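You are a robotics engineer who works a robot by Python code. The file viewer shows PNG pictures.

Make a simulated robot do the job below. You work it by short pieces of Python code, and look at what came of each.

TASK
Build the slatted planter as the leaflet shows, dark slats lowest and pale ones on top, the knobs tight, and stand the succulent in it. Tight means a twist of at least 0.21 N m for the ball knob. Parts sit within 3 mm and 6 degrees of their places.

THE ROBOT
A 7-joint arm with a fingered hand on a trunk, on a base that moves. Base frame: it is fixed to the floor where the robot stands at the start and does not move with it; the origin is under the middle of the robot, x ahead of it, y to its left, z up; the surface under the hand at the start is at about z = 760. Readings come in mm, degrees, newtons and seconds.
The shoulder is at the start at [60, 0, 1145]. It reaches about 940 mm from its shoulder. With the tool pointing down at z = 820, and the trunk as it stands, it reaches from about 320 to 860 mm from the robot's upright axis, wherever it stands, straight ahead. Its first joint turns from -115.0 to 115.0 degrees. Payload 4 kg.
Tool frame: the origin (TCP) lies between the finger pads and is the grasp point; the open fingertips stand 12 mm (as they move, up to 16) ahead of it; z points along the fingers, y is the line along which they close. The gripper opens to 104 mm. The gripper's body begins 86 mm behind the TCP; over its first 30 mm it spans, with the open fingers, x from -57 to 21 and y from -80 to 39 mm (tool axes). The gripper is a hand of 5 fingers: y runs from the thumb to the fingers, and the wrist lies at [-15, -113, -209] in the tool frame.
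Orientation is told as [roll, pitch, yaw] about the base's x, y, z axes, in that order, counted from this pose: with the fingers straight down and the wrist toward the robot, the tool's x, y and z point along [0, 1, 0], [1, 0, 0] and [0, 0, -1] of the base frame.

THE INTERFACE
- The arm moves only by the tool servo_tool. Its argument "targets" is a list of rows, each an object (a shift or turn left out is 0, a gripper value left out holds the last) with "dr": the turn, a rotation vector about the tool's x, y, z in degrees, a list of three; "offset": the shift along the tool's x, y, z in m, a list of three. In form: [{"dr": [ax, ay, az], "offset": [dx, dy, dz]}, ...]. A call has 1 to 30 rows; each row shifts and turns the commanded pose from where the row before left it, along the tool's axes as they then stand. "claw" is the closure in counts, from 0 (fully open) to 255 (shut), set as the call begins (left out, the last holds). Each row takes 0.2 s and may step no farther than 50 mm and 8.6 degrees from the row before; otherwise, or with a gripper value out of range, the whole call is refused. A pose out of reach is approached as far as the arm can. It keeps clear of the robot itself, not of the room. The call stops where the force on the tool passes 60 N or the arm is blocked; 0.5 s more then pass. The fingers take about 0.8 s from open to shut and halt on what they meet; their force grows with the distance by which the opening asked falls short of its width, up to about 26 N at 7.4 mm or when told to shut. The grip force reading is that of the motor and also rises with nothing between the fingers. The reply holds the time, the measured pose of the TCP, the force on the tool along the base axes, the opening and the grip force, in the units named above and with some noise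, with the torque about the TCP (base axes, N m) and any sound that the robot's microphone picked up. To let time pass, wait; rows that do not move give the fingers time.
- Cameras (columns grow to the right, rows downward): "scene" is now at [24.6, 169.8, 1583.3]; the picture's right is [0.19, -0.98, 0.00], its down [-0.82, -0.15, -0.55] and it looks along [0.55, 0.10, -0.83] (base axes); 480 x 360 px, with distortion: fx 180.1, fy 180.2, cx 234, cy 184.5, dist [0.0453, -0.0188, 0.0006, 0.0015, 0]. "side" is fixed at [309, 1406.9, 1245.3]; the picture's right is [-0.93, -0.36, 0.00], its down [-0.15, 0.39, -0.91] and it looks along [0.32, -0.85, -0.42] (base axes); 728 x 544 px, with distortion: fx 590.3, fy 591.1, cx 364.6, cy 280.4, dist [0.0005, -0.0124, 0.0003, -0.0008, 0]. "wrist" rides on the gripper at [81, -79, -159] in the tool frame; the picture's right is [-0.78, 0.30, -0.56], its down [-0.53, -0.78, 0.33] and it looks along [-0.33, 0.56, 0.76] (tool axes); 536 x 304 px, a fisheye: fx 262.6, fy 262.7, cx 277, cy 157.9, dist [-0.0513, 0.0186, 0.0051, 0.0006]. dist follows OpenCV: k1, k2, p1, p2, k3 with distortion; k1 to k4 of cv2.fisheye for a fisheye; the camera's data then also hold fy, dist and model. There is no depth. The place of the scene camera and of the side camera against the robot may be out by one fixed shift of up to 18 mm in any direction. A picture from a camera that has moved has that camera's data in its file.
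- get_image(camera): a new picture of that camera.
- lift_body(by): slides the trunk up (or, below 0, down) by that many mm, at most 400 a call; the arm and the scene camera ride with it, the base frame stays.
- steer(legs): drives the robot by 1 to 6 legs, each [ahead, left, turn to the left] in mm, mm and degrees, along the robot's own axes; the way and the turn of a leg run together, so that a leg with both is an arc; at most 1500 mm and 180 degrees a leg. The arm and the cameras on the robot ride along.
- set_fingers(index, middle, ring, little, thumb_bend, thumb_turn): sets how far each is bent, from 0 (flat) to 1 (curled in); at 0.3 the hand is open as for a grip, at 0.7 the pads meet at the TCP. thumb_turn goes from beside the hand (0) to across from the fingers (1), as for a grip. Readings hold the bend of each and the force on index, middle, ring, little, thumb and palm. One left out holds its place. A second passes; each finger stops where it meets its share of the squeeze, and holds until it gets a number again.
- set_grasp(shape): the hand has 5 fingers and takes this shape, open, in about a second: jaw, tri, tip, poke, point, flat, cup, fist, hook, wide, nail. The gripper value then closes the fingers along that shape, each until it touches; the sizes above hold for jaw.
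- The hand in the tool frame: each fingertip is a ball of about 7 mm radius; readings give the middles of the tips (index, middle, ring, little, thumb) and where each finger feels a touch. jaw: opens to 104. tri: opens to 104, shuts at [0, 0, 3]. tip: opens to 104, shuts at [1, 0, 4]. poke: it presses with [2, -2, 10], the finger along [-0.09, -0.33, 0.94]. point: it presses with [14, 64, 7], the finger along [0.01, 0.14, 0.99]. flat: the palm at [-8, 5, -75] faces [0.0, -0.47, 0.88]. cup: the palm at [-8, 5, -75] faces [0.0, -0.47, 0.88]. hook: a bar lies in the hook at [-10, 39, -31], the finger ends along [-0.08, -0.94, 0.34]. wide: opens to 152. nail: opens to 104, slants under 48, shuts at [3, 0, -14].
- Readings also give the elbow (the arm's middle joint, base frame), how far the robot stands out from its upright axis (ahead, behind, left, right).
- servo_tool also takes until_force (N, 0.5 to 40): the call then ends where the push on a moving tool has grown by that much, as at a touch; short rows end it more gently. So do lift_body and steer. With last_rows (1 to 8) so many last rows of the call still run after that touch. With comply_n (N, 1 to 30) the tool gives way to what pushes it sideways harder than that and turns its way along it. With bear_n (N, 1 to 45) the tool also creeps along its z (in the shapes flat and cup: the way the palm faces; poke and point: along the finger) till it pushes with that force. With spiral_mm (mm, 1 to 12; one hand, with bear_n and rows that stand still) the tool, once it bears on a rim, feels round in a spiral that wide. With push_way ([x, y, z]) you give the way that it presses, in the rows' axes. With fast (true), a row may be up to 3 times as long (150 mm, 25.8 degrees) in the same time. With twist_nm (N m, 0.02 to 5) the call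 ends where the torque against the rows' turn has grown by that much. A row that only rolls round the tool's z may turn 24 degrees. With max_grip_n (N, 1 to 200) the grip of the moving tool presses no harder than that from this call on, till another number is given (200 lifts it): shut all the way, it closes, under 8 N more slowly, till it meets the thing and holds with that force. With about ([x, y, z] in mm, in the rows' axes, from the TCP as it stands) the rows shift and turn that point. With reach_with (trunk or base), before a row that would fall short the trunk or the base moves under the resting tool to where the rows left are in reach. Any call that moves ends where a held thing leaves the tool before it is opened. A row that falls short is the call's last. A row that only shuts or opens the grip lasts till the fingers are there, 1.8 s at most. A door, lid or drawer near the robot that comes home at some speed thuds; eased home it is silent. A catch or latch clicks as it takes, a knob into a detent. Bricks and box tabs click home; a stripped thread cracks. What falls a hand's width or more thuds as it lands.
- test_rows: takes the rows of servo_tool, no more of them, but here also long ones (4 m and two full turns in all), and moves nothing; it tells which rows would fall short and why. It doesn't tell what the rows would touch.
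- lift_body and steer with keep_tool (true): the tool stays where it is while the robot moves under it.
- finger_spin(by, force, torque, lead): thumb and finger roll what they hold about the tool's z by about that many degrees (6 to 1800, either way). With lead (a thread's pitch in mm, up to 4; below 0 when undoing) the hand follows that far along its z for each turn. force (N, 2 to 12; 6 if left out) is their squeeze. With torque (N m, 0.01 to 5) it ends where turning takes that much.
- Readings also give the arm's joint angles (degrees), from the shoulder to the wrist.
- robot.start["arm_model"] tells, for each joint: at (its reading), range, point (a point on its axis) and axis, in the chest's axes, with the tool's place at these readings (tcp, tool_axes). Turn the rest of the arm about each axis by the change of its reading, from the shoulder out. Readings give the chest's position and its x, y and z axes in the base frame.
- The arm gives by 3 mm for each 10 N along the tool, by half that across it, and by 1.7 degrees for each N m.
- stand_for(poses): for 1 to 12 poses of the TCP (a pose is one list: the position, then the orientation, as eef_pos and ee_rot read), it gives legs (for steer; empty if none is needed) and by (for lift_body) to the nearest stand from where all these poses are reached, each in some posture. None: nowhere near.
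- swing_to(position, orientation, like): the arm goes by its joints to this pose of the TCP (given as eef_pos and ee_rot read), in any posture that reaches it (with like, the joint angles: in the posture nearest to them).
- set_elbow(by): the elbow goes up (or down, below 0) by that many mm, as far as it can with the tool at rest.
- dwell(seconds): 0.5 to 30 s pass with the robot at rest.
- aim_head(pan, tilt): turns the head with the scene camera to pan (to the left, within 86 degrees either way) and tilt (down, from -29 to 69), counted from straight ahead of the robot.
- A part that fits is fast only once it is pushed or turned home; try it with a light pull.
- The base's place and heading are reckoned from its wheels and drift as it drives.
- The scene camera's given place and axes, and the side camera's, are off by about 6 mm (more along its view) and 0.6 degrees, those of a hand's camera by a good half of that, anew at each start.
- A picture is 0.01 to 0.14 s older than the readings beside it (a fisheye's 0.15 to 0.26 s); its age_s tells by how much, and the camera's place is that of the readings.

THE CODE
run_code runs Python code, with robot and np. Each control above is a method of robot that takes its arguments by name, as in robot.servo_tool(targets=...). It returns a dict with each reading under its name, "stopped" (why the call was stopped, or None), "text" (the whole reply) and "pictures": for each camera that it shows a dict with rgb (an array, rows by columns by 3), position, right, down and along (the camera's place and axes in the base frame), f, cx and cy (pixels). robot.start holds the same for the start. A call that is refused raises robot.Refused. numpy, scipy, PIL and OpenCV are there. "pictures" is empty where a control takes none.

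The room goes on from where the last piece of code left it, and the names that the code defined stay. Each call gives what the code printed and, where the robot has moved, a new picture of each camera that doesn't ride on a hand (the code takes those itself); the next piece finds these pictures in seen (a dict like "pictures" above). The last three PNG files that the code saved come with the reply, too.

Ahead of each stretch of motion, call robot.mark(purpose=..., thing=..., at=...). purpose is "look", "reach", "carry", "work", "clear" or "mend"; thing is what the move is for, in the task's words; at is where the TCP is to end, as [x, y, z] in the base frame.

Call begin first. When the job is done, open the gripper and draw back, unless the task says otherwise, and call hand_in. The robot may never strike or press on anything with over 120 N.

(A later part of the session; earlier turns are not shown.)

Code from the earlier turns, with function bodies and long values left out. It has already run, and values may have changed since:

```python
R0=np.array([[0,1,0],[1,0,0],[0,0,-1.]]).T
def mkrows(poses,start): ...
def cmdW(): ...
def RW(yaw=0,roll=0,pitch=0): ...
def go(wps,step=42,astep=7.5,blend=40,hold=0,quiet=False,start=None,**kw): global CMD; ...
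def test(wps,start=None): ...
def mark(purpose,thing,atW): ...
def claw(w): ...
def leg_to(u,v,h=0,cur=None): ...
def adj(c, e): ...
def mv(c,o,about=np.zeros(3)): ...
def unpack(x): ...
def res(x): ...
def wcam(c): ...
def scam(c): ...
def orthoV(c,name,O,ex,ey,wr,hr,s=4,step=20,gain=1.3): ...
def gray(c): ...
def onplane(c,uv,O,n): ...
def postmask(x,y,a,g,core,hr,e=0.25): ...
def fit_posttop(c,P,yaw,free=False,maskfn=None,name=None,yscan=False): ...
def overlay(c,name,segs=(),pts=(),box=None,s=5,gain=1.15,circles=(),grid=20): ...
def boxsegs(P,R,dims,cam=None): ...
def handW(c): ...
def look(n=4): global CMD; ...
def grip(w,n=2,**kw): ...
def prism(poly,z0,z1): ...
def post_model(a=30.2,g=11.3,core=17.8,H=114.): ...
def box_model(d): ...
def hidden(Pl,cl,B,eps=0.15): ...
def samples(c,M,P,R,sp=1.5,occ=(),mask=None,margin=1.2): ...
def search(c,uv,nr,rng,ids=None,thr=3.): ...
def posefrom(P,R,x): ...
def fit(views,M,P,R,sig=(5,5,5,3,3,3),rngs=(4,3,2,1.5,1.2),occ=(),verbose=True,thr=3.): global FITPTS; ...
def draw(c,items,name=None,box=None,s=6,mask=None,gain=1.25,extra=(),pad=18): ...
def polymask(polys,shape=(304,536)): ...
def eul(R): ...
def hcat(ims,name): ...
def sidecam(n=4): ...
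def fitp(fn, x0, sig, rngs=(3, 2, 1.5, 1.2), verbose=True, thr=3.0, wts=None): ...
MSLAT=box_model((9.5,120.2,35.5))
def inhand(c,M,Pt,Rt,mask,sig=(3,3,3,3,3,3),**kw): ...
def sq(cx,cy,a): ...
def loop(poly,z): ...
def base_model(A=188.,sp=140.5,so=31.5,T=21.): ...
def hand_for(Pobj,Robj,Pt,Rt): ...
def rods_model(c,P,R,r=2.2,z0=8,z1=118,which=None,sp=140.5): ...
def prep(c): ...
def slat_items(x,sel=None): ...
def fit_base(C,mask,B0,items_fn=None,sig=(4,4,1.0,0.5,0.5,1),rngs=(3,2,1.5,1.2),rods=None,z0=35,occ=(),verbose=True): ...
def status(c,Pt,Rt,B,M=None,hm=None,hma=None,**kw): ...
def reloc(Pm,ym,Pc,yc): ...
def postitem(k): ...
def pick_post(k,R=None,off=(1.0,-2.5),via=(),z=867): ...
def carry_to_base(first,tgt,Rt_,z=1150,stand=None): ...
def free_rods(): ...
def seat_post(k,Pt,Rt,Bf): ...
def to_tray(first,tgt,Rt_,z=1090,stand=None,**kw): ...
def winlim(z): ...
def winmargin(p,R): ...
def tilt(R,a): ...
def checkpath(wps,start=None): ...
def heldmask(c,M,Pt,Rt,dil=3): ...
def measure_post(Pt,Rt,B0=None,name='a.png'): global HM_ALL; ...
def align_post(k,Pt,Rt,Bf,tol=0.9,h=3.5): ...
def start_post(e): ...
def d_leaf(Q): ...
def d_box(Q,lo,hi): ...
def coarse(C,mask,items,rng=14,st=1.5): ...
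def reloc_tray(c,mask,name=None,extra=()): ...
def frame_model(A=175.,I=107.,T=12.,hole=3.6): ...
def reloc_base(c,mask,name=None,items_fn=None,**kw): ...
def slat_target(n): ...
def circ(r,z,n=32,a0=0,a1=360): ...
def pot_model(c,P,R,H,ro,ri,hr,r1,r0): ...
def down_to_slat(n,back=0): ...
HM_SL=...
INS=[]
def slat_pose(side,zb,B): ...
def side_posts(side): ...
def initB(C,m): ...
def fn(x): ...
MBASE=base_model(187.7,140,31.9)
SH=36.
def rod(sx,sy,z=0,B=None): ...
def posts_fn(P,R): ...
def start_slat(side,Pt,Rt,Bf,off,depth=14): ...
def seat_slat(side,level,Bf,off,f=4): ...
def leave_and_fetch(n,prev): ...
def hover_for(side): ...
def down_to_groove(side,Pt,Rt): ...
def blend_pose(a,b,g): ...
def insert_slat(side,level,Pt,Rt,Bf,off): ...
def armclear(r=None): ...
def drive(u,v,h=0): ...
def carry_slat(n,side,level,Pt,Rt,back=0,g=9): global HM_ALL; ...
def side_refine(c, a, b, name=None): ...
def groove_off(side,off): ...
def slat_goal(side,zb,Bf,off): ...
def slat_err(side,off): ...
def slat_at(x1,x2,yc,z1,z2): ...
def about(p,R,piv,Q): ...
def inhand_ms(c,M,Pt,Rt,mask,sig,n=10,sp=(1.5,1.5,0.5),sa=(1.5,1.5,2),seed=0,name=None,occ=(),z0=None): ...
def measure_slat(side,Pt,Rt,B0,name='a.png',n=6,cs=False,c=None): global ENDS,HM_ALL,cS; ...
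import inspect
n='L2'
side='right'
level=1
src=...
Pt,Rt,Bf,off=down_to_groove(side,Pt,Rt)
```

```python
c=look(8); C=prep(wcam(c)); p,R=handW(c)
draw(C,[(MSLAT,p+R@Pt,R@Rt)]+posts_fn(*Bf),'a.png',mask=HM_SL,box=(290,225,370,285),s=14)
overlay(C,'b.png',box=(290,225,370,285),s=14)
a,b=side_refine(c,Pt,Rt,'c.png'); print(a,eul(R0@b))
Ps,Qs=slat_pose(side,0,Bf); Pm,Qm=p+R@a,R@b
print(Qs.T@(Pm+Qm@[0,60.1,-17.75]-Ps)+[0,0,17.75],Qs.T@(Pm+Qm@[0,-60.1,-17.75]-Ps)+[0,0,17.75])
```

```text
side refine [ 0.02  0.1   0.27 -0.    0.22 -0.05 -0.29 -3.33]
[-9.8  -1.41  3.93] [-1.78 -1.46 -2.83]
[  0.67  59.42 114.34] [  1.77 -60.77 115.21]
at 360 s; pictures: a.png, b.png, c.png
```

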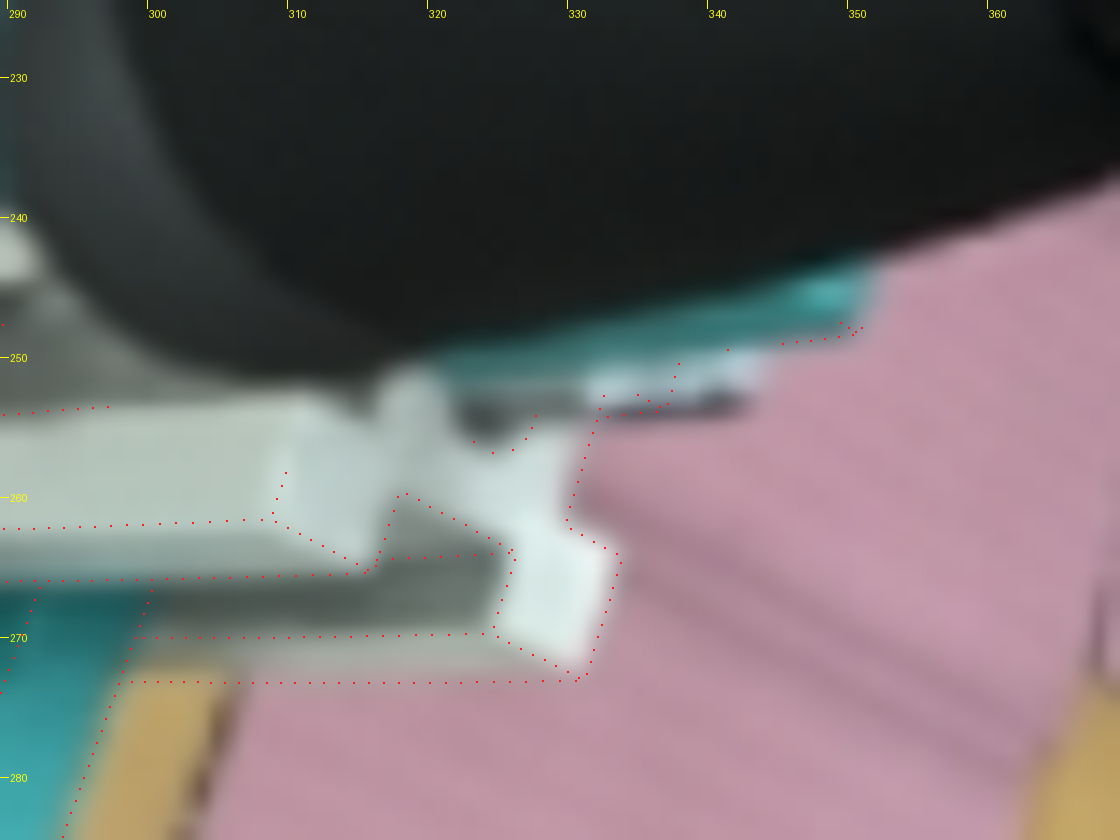

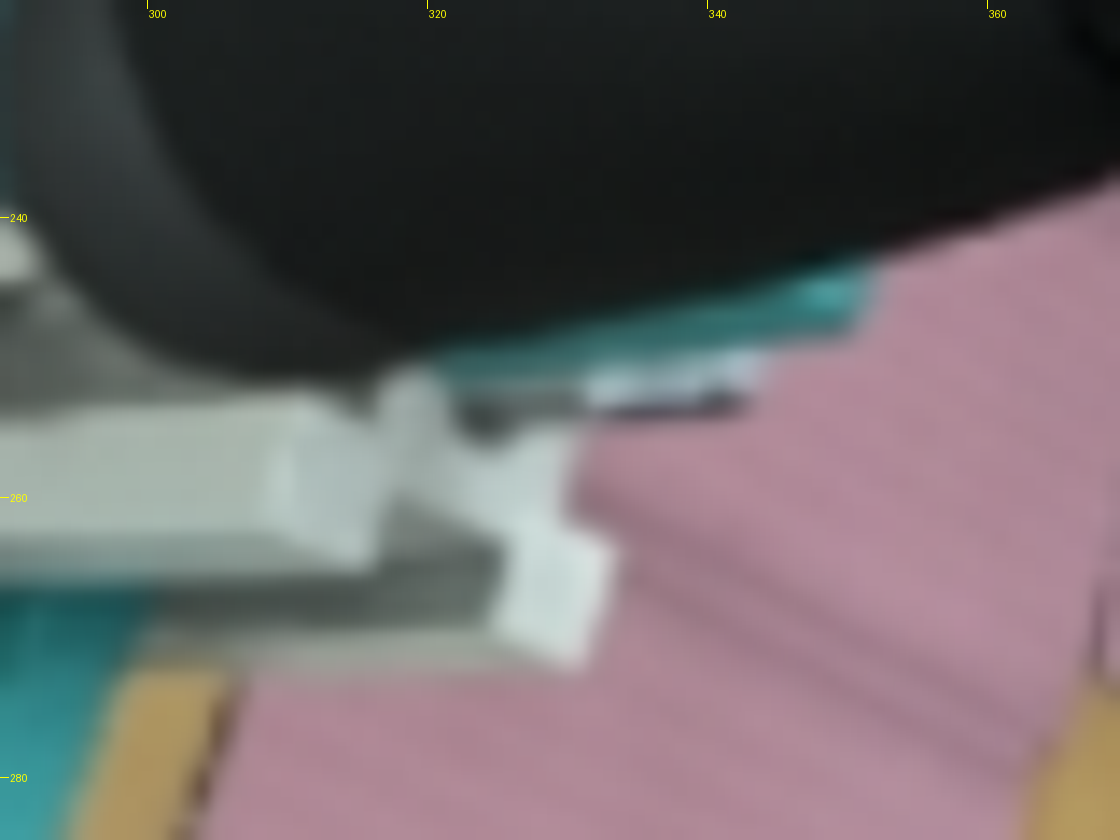

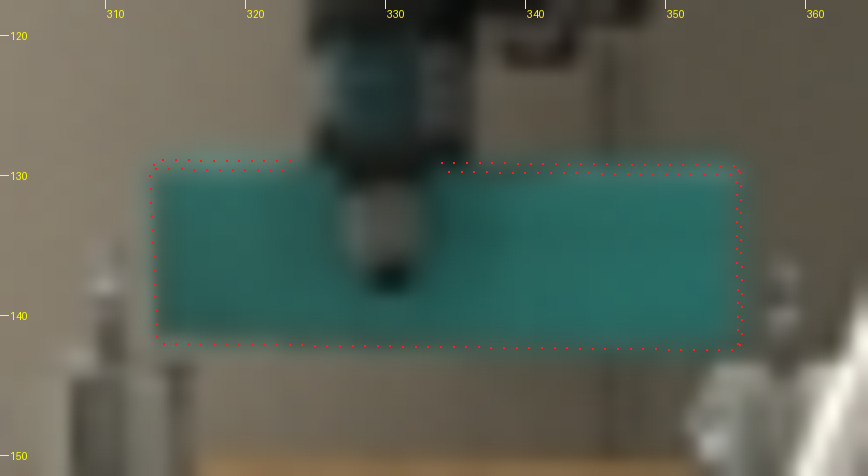

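```python
Pt,Rt=a,b
ok,Pt,Rt,Bf,off=insert_slat(side,level,Pt,Rt,Bf,off); print(ok); armclear()
```

```text
err 2.34 1.12
t 360.2 W [ 917.76 -431.19  918.4 ] [  1.7   1.2 -87.1] F [-0.39  0.68 -0.7 ] T [-0.04 -0.04  0.04] w 4.3 g 9.3 ff [3.7, 5.0, 0.0, 0.0, 8.9, 0.0] STOP None
    ['mean force: [0.1, -0.04, -0.79]', 'touch: [[9.0, 4.9, 4.1], [-7.8, 4.1, 2.6], -, -, [-0.4, -6.3, 3.1]]', "joints allow a turn about the tool's z of: [40.0, -160.0]", 'stops so far: 1']
  ms score 121.2 of 169
inhand [-9.79 -1.23  4.4 ] [-0.86 -1.38 -2.46] | base [ 907.06 -362.17  785.15] [-0.03 -0.03 -0.07] 
 ends [ -0.99  61.14 111.8 ] [ -0.1  -59.04 110.01] rot [ 0.85 -0.07  0.43] 
 posts [(array([-0.08, -0.07]), -0.5), (array([0.14, 0.87]), 2.7)]
err 0.83 0.65
t 362.2 W [ 918.4 -430.9  905.1] [  1.2   1.2 -87.2] F [-0.49 -0.46  0.  ] T [-0.02  0.01  0.01] w 4.3 g 8.6 ff [4.0, 5.2, 0.0, 0.1, 8.8, 0.0] STOP None
    ['touch: [[8.9, 4.7, 4.2], [-8.1, 4.1, 3.0], -, -, [0.0, -5.4, 2.8]]', "joints allow a turn about the tool's z of: [40.0, -160.0]", 'stops so far: 1']
  ms score 121.3 of 152
inhand [-9.7  -1.26  4.33] [-1.23 -1.76 -2.6 ] | base [ 907.49 -362.61  784.72] [-0.34  0.29  0.  ] 
 ends [-0.17 60.91 97.69] [  0.27 -59.29  97.33] rot [ 0.17 -0.26  0.21] 
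 posts [(array([-0.16, -0.06]), -0.7), (array([0.09, 0.85]), 2.2)]
t 365.8 W [ 917.9  -431.67  845.4 ] [  1.2   1.2 -87.2] F [0.54 0.01 0.9 ] T [ 0.04 -0.04  0.03] w 4.4 g 9.4 ff [3.9, 5.6, 0.0, 0.1, 9.7, 0.0] STOP stopped in row 13: the force on the tool changed by as much as was asked; the commanded pose now lies on the row's line, as far along as the tool got
    ['touch: [[8.8, 4.9, 4.4], [-7.7, 4.2, 3.5], -, -, [-0.8, -6.2, 3.2]]', "joints allow a turn about the tool's z of: [40.0, -150.0]", 'stops so far: 1', "stopped in row 13: the force on the tool changed by as much as was asked; the commanded pose now lies on the row's line, as far along as the tool got"]
slat bottom over plate 38.9 wanted 36.0
True
  elbow [ 625.66 -175.93 1232.2 ] forearm axis to leaflets 222 228 joints [-5.6, 75.5, -36.6, 55.5, -0.2, 46.7, 84.7]
at 366 s; pictures: scene, side, a.png
```

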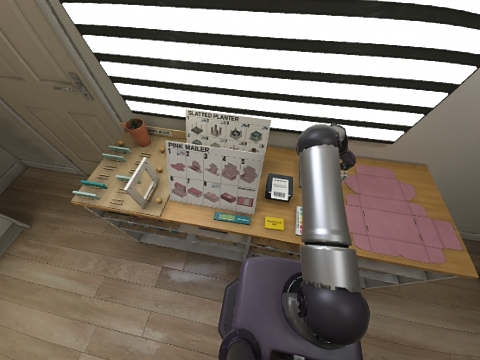

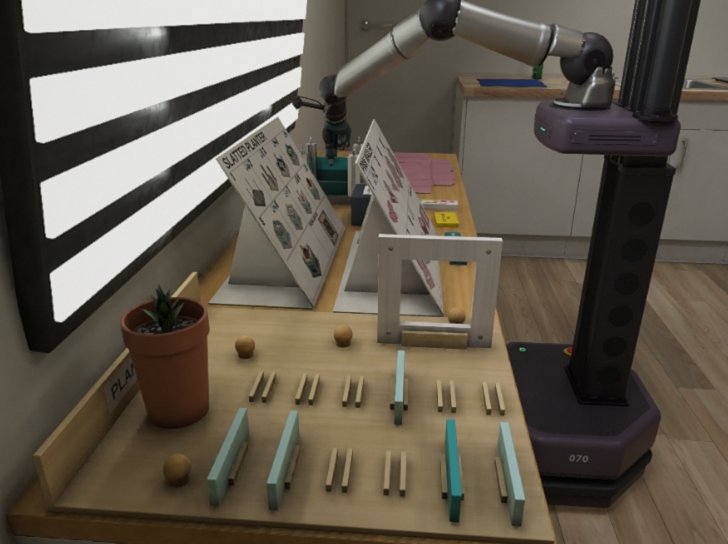

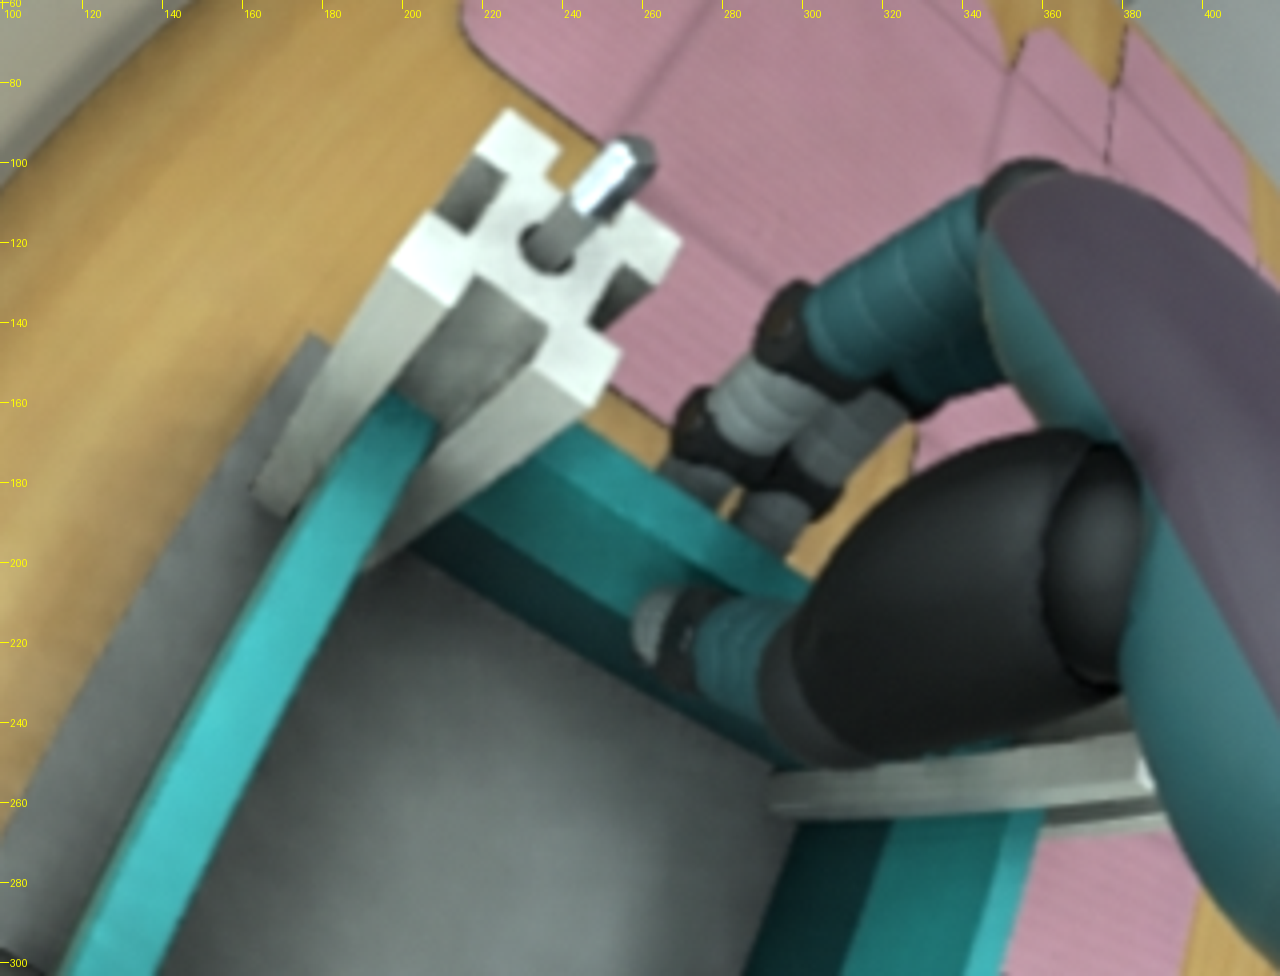

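```python
c=look(8); C=prep(wcam(c)); p,R=handW(c)
items=posts_fn(*Bf)+[(MSLAT,*slat_pose('right',SH,Bf))]
B2=fit_base(C,HM_SL,Bf,items_fn=posts_fn,rods=[],sig=(2,2,2,0.25,0.25,1),verbose=False); print(B2[0],eul(B2[1]),'hand z over plate',p[2]-B2[0][2],'slat bottom',(p+R@Pt)[2]-17.75-B2[0][2])
items=[(MBASE,*B2)]+posts_fn(*B2)+[(MSLAT,*slat_pose('right',SH,B2))]
draw(C,items,'a.png',mask=HM_SL,box=(110,80,400,304),s=5)
D=sidecam(5); overlay(D,'b.png',box=(295,130,375,205),s=12)
```

```text
[ 906.93 -360.73  786.52] [ 0.09 -0.06  0.23] hand z over plate 57.70981621058684 slat bottom 35.42557837787183
at 366 s; pictures: a.png, b.png
```

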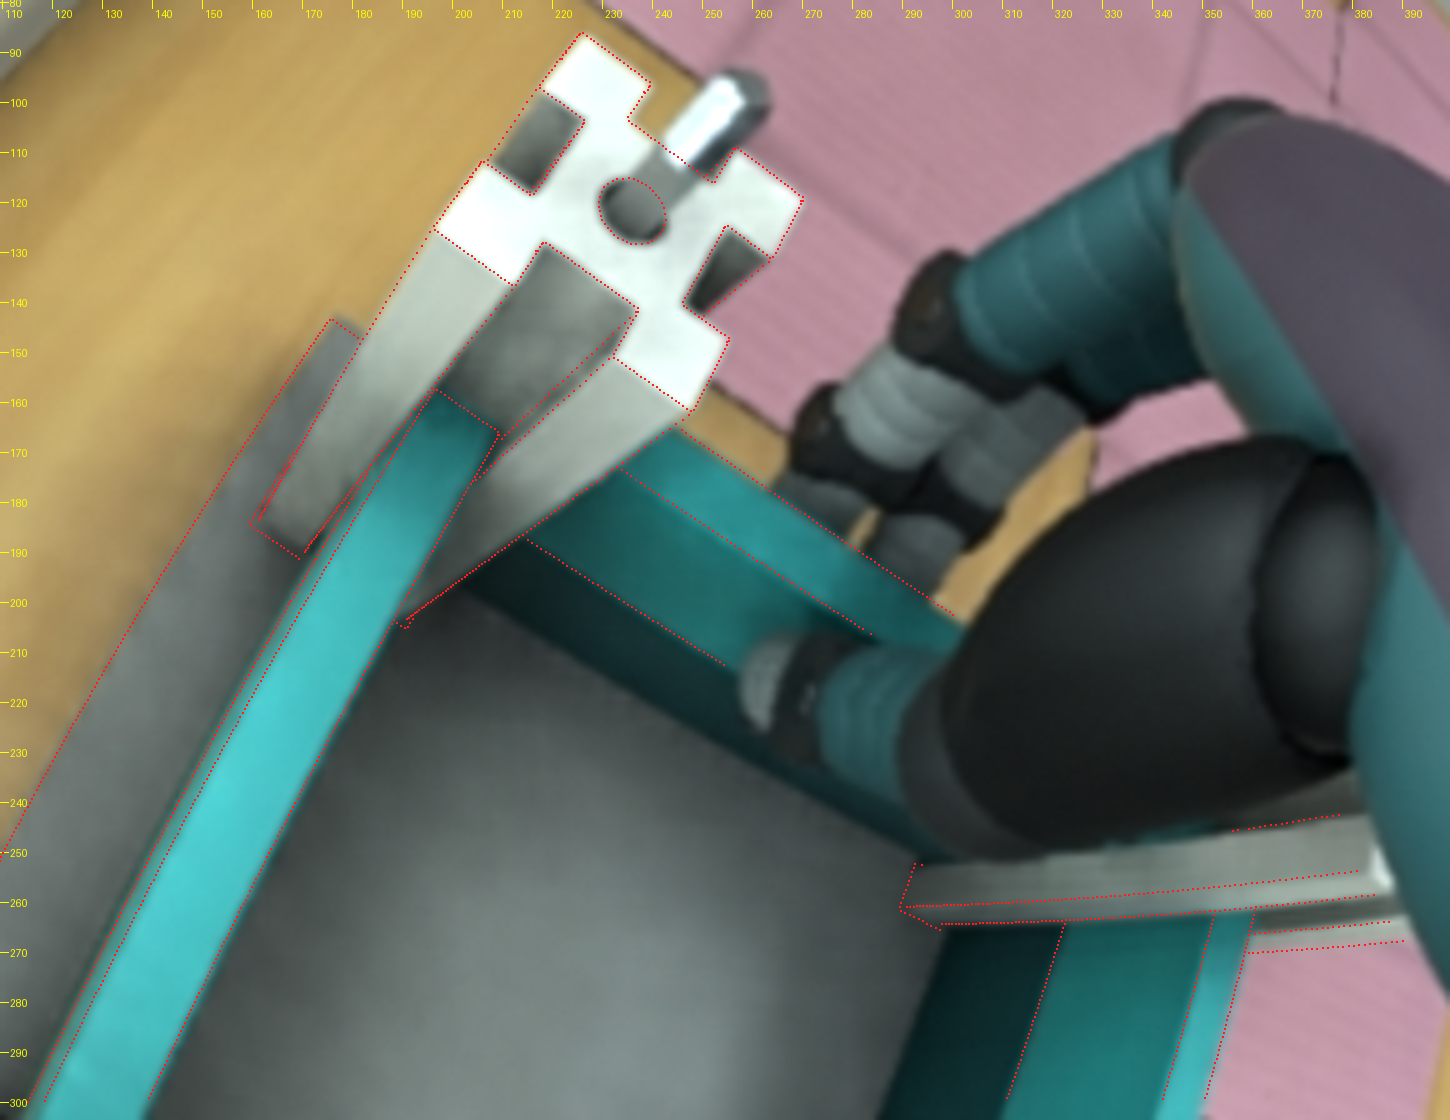

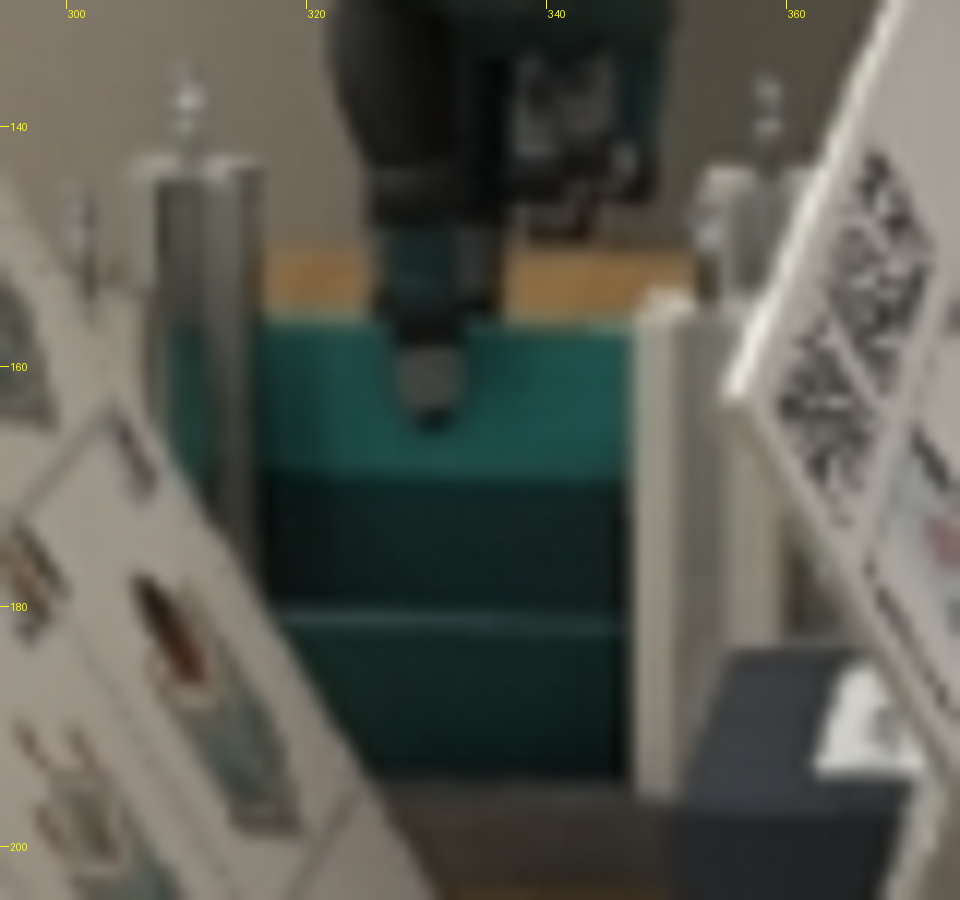

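```python
INS.append((side,level))
STT=(195,470)
n='L1'; leave_and_fetch(n,'mid slat'); Pt,Rt=down_to_slat(n); ZG=Pt[2]; armclear()
```

```text
t 367.8 W [ 918.03 -431.62  845.1 ] [  1.2   1.2 -87.2] F [-1.09 -0.34  0.2 ] T [-0.03  0.    0.01] w 27.2 g 0.0 ff [0.1, 0.0, 0.0, 0.0, 0.0, 0.0] STOP None
    ['mean force: [-0.18, 0.05, 0.15]', "joints allow a turn about the tool's z of: [40.0, -160.0]", 'stops so far: 1']
t 371.9 W [ 680.92   69.24 1087.2 ] [ 0.   0.2 -0.4] F [ 0.3   0.53 -0.1 ] T [-0.06 -0.02 -0.01] w 27.2 g 0.0 ff [0.1, 0.0, 0.0, 0.0, 0.0, 0.0] STOP None
    ["joints allow a turn about the tool's z of: [150.0, -20.0]", 'stops so far: 1']
leg [-34.6 680.8   0. ] rob [195.21 468.86   0.1 ]
t 376.1 W [ 647.41  749.14 1086.2 ] [-0.   0.3 -0.2] F [0.51 0.23 0.3 ] T [-0.04  0.03  0.01] w 27.2 g 0.0 ff [0.0, 0.0, 0.0, 0.0, 0.1, 0.0] STOP None
    ['stops so far: 1']
  coarse [1. 4.]
  fitp n 624 med|r| 0.15 
   x  [0.76 4.35 0.38 1.27] 
   sd [0.09 0.23 0.05 0.23]
  reloc shift [-0.76 -4.35] turn -0.38 rob [193.12 468.04  -0.28]
t 379.0 W [622.79 773.99 793.  ] [-0.1   0.2  -0.08] F [ 0.3  -0.33  0.3 ] T [ 0.02 -0.02  0.01] w 27.2 g 0.1 ff [0.0, 0.1, 0.0, 0.0, 0.1, 0.0] STOP None
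    ['mean force: [0.22, 0.65, -0.41]', "joints allow a turn about the tool's z of: [160.0, -280.0]", 'stops so far: 1']
  fit n 130 med|r| 0.1 dx [ 0.55 -0.08 -0.22  0.04 -0.6   0.17] sd [0.36 0.15 0.61 0.22 0.22 0.28]
slat [623.85 761.82 788.08] [ 0.04 -0.6   0.17] in tool [-11.73  -0.14   4.68]
  elbow [ 296.41  785.37 1275.5 ] forearm axis to leaflets 438 528 joints [-82.5, 67.1, -40.2, 107.8, -29.8, -4.7, 99.1]
at 379 s; pictures: scene, side, b.png, a.png
```

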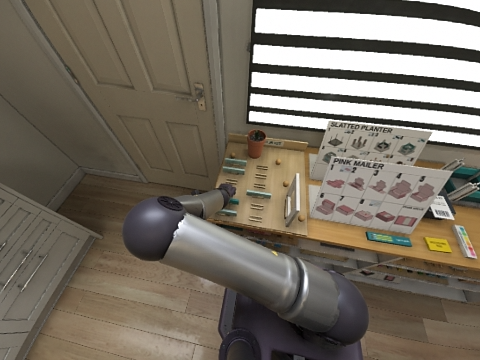

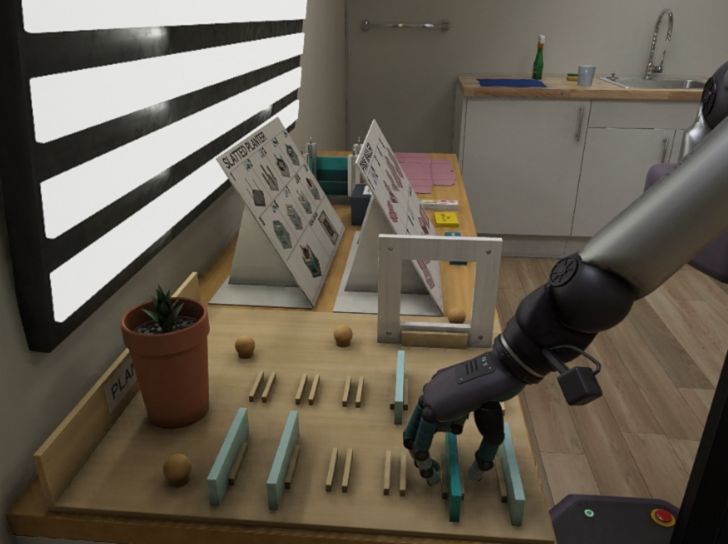

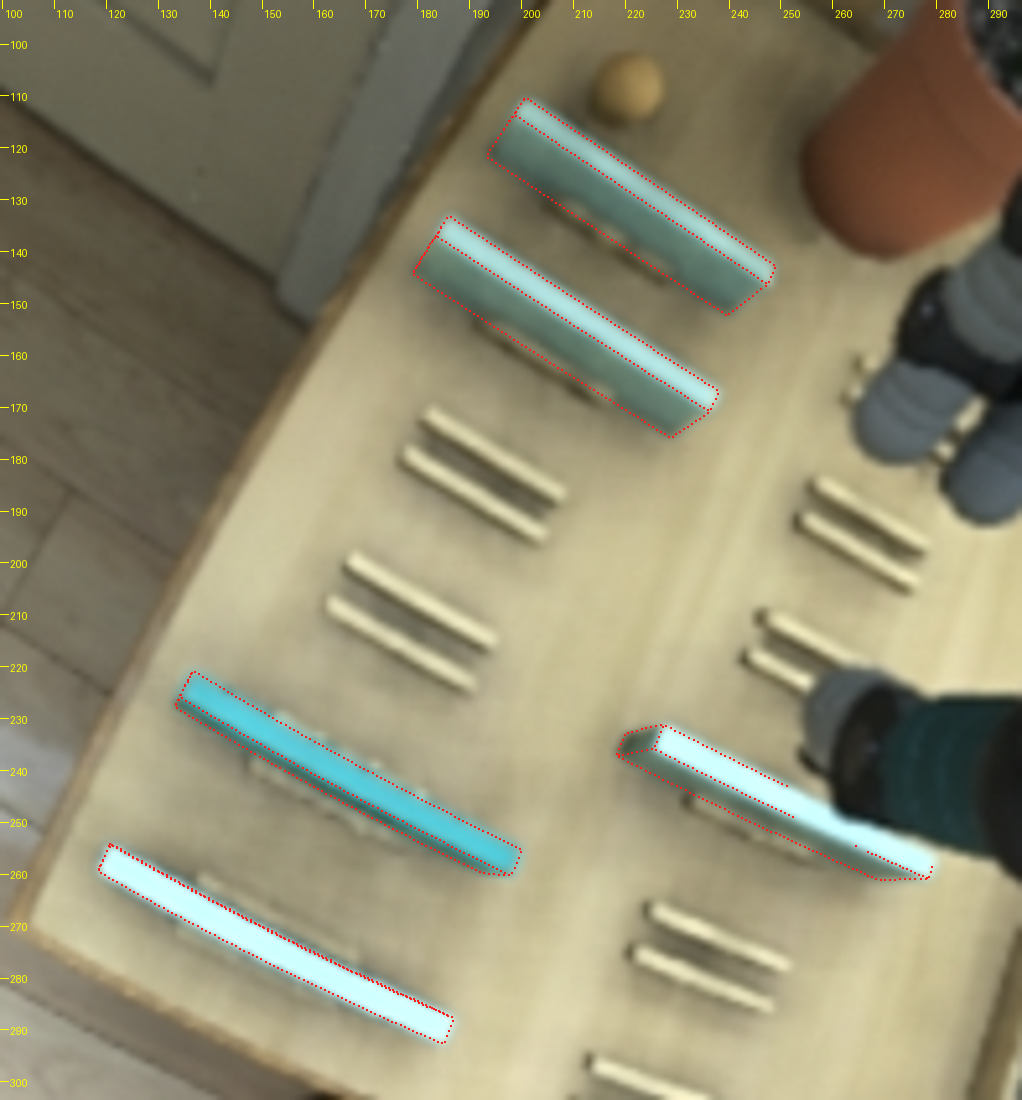

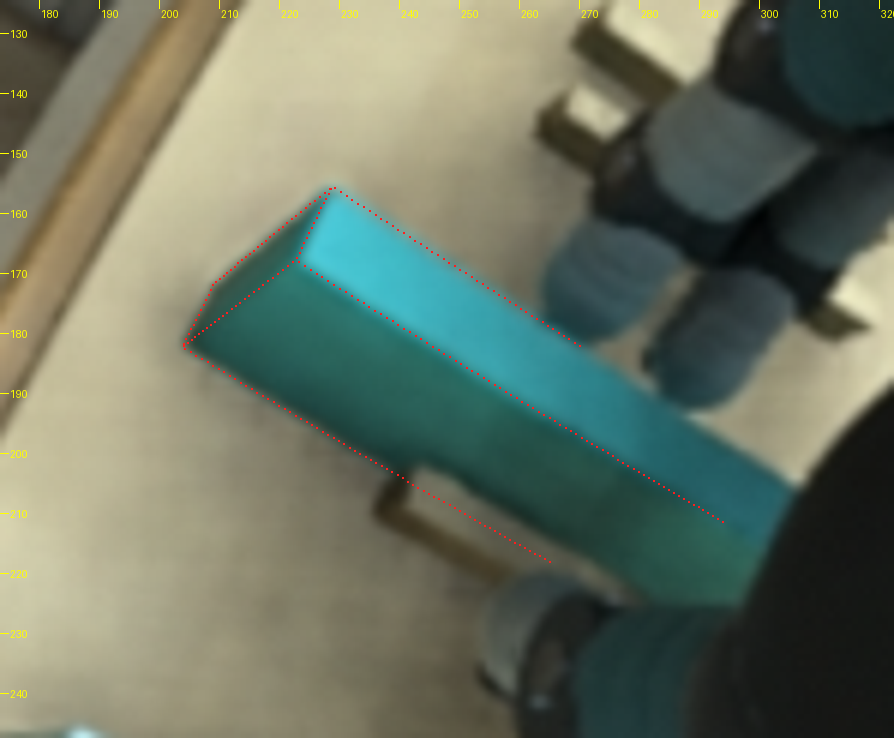

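```python
side='left'; level=1
Pt,Rt=carry_slat(n,side,level,Pt,Rt)
Pt,Rt,Bf,off=down_to_groove(side,Pt,Rt); armclear()
```

```text
t 380.8 W [622.67 774.25 792.8 ] [-0.1   0.2   0.02] F [ 0.16  0.69 -1.6 ] T [0.03 0.02 0.01] w 5.2 g 8.9 ff [4.0, 4.2, 0.1, 0.0, 8.1, 0.0] STOP None
    ['mean force: [0.2, 0.04, 0.29]', 'touch: [[9.3, 3.8, 3.2], [-8.3, 3.9, 3.8], -, -, [-0.2, -6.0, 3.7]]', "joints allow a turn about the tool's z of: [160.0, -280.0]", 'stops so far: 1']
t 385.2 W [ 847.76  378.96 1088.7 ] [ -0.2    0.2  -89.68] F [-0.81  0.41 -0.1 ] T [-0.02  0.02  0.  ] w 4.6 g 9.2 ff [3.9, 4.0, 0.0, 0.1, 8.0, 0.0] STOP None
    ['touch: [[8.7, 4.2, 3.7], [-8.9, 3.5, 3.4], -, -, [-0.4, -6.4, 3.0]]', "joints allow a turn about the tool's z of: [40.0, -200.0]", 'stops so far: 1']
leg [  33.7 -688.     0.3] rob [ 226.31 -223.51    0.32]
t 389.1 W [ 883.56 -302.67 1089.5 ] [ -0.2    0.2  -89.38] F [-0.08 -1.04 -0.2 ] T [-0.02  0.02 -0.02] w 4.9 g 9.0 ff [3.6, 4.8, 0.0, 0.0, 8.6, 0.0] STOP None
    ['touch: [[9.2, 4.2, 4.1], [-7.9, 4.3, 3.4], -, -, [0.6, -5.8, 2.8]]', 'stops so far: 1']
  elbow [ 532.77 -116.51 1368.8 ] forearm axis to leaflets 311 298 joints [-23.2, 49.8, -41.3, 61.8, -6.8, 72.7, 86.2]
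  ms score 125.3 of 160
inhand [-12.07   0.02   4.66] [ 1.72 -1.06  2.2 ]
  coarse [1.5 6. ]
  fitp n 914 med|r| 0.21 
   x  [ 0.22  0.72  0.03  0.   -0.02  0.33] 
   sd [0.08 0.11 0.25 0.05 0.04 0.05]
  reloc shift [-1.72 -6.72] turn -0.33 rob [ 225.34 -226.33   -0.02]
t 391.5 W [ 918.81 -291.08  922.1 ] [ -1.6    0.9  -92.52] F [-0.5  -0.45  0.3 ] T [-0.01  0.03 -0.01] w 5.1 g 8.1 ff [4.0, 4.5, 0.0, 0.0, 8.5, 0.1] STOP None
    ['mean force: [0.45, 0.09, -0.26]', 'touch: [[9.3, 4.0, 3.7], [-7.3, 4.5, 3.7], -, -, [0.1, -5.9, 3.1]]', "joints allow a turn about the tool's z of: [30.0, -190.0]", 'stops so far: 1']
  ms score 133.9 of 162
inhand [-11.73  -0.95   3.29] [ 0.57 -1.38  0.45] | base [ 906.74 -361.9   783.1 ] [ 0.06 -0.1  -0.08] 
 ends [  0.45  60.43 116.92] [ -3.4  -59.69 119.02] rot [-1.   -0.56 -1.83] 
 posts [(array([ 0.1 , -0.02]), 0.2), (array([-0.06, -0.04]), 0.5)]
  elbow [ 590.28 -114.95 1268.8 ] forearm axis to leaflets 184 154 joints [-19.3, 69.2, -36.8, 52.7, -1.7, 67.9, 95.5]
at 391 s; pictures: scene, side, b.png, c.png, a.png
```

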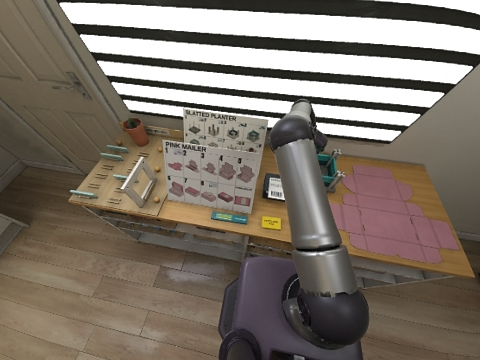

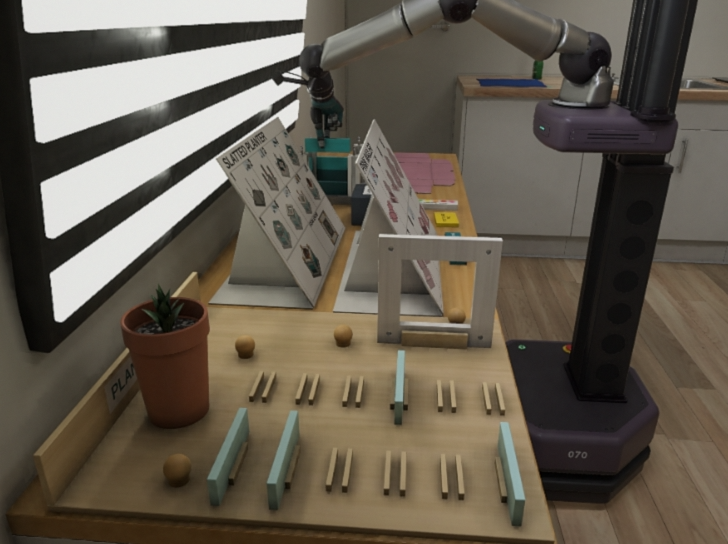

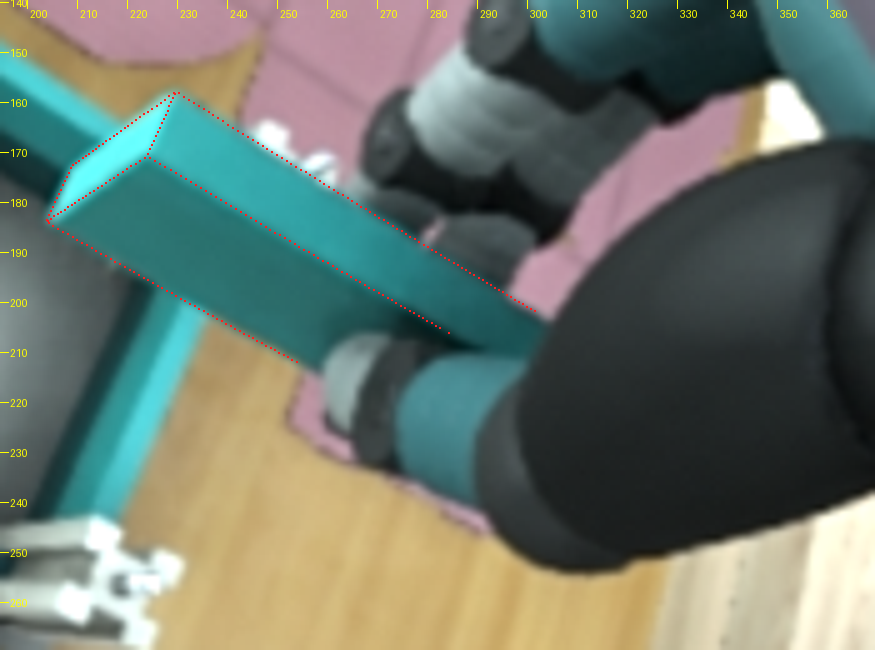

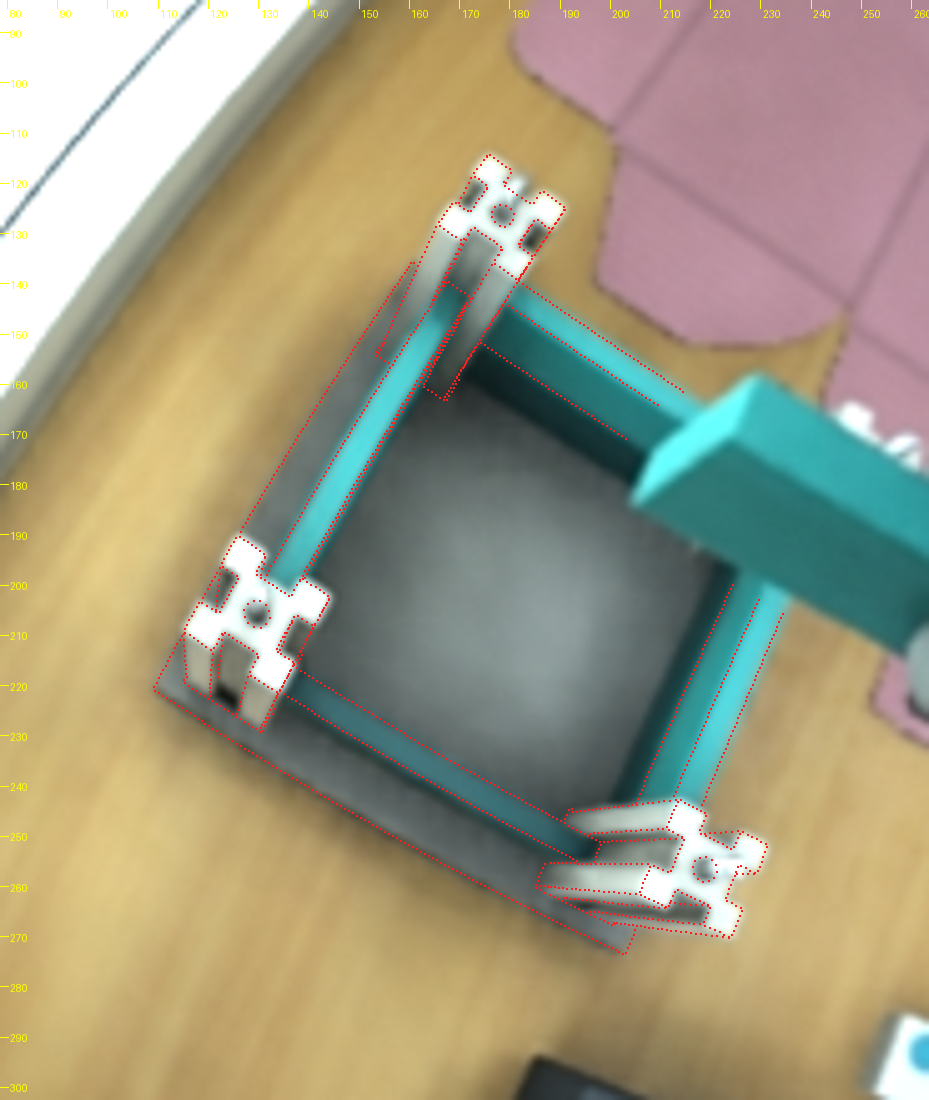

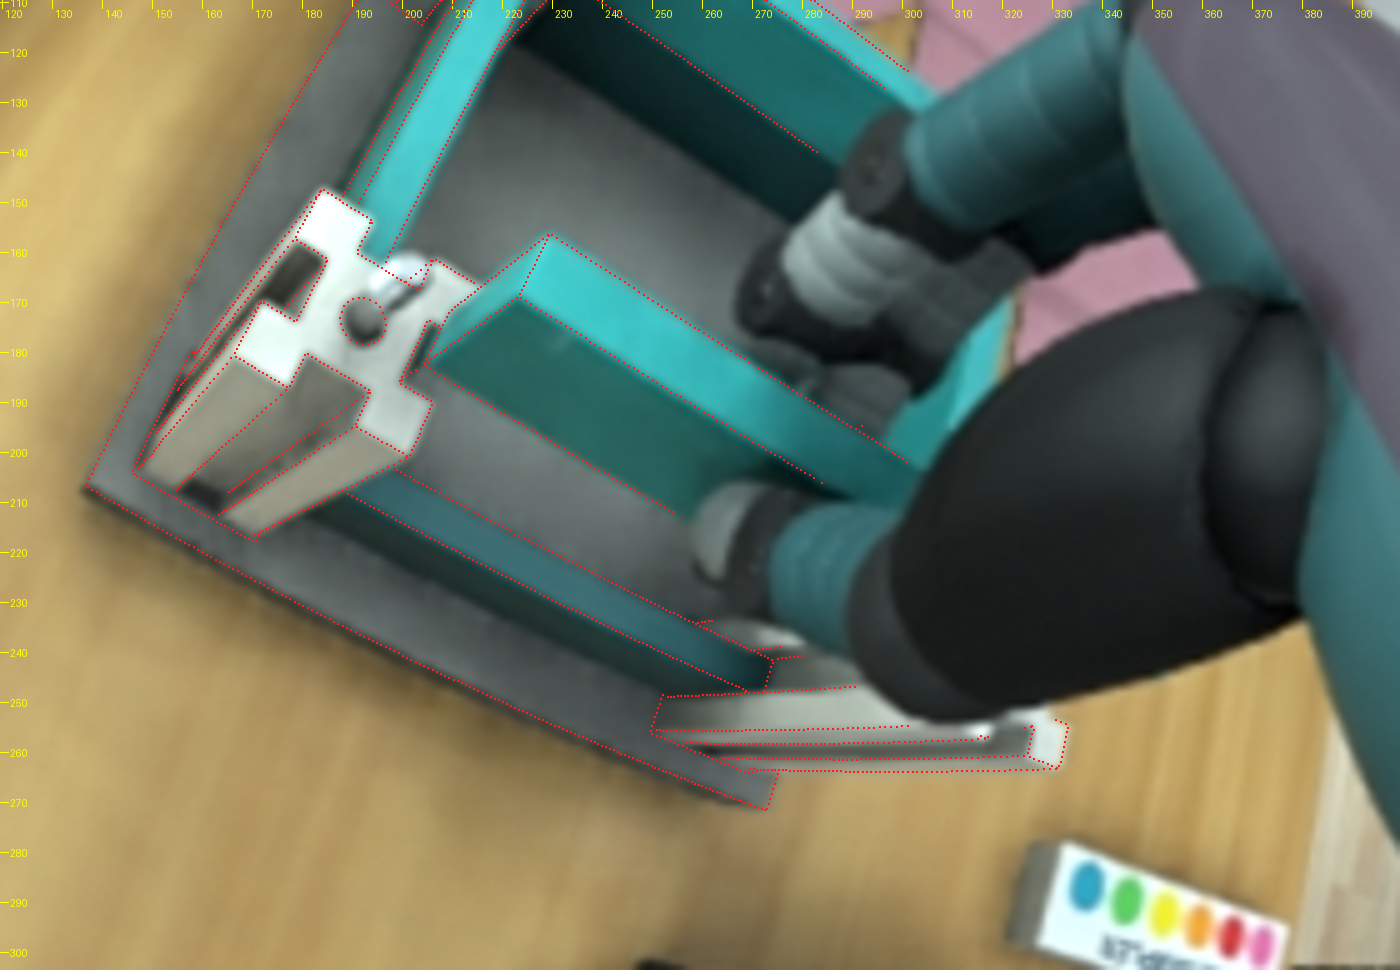

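```python
c=look(6); a,b=side_refine(c,Pt,Rt,'c.png'); print(a,eul(R0@b))
Pt,Rt=a,b
ok,Pt,Rt,Bf,off=insert_slat(side,level,Pt,Rt,Bf,off); print(ok); armclear()
```

```text
side refine [ 0.02  0.13  0.24 -0.01  0.07 -0.05 -0.06 -1.54]
[-11.72  -1.08   3.05] [ 0.5  -1.4   0.39]
err 3.25 0.4
t 392.5 W [ 918.03 -292.81  915.5 ] [ -0.7    1.6  -90.82] F [-0.3  -0.21 -0.4 ] T [-0.01  0.03  0.03] w 5.1 g 9.2 ff [4.1, 4.6, 0.0, 0.0, 8.5, 0.0] STOP None
    ['mean force: [0.14, 0.23, -0.2]', 'touch: [[9.2, 3.8, 4.4], [-8.5, 3.9, 4.6], -, -, [-0.1, -6.5, 3.2]]', "joints allow a turn about the tool's z of: [40.0, -190.0]", 'stops so far: 1']
  ms score 129.9 of 161
inhand [-11.78  -0.86   3.2 ] [ 0.33 -1.45  0.55] | base [ 906.51 -364.03  785.32] [ 0.02 -0.08  0.01] 
 ends [ -0.38  59.31 110.01] [ -0.93 -60.89 110.82] rot [-0.39 -0.07 -0.26] 
 posts [(array([ 0.08, -0.04]), -0.2), (array([-0.08, -0.04]), 0.7)]
err 0.73 0.75
t 394.6 W [ 918.86 -292.06  900.8 ] [ -0.7    1.5  -91.02] F [ 0.25  0.65 -1.1 ] T [-0.    0.02 -0.02] w 5.1 g 9.5 ff [4.0, 4.6, 0.1, 0.0, 8.6, 0.0] STOP None
    ['touch: [[9.2, 4.3, 3.7], [-7.6, 3.4, 3.9], -, -, [-0.2, -5.9, 2.5]]', "joints allow a turn about the tool's z of: [40.0, -190.0]", 'stops so far: 1']
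  ms score 113.5 of 138
inhand [-11.94  -0.91   3.44] [-0.35 -1.31 -0.02] | base [ 907.24 -361.6   782.86] [ 0.13 -0.15 -0.04] 
 ends [ 1.2  59.19 94.27] [ -0.6  -60.98  96.55] rot [-1.09  0.03 -0.86] 
 posts [(array([ 0.08, -0.03]), 0.2), (array([-0.24,  0.06]), 0.8)]
t 398.1 W [ 918.87 -293.68  841.9 ] [ -0.7    1.5  -90.72] F [-1.35  0.95  1.9 ] T [-0.01 -0.02  0.01] w 7.2 g 9.1 ff [4.0, 4.9, 0.0, 0.1, 9.2, 0.1] STOP stopped in row 12: the force on the tool changed by as much as was asked; the commanded pose now lies on the row's line, as far along as the tool got
    ['touch: [[9.2, 4.1, 4.5], [-8.0, 3.9, 4.6], -, -, [0.1, -6.4, 2.2]]', "joints allow a turn about the tool's z of: [30.0, -190.0]", 'stops so far: 1', "stopped in row 12: the force on the tool changed by as much as was asked; the commanded pose now lies on the row's line, as far along as the tool got"]
slat bottom over plate 36.7 wanted 36.0
True
  elbow [ 604.67 -116.03 1229.1 ] forearm axis to leaflets 138 118 joints [-18.7, 76.4, -35.5, 52.7, -0.7, 60.2, 98.3]
at 398 s; pictures: scene, side, c.png, a.png
```

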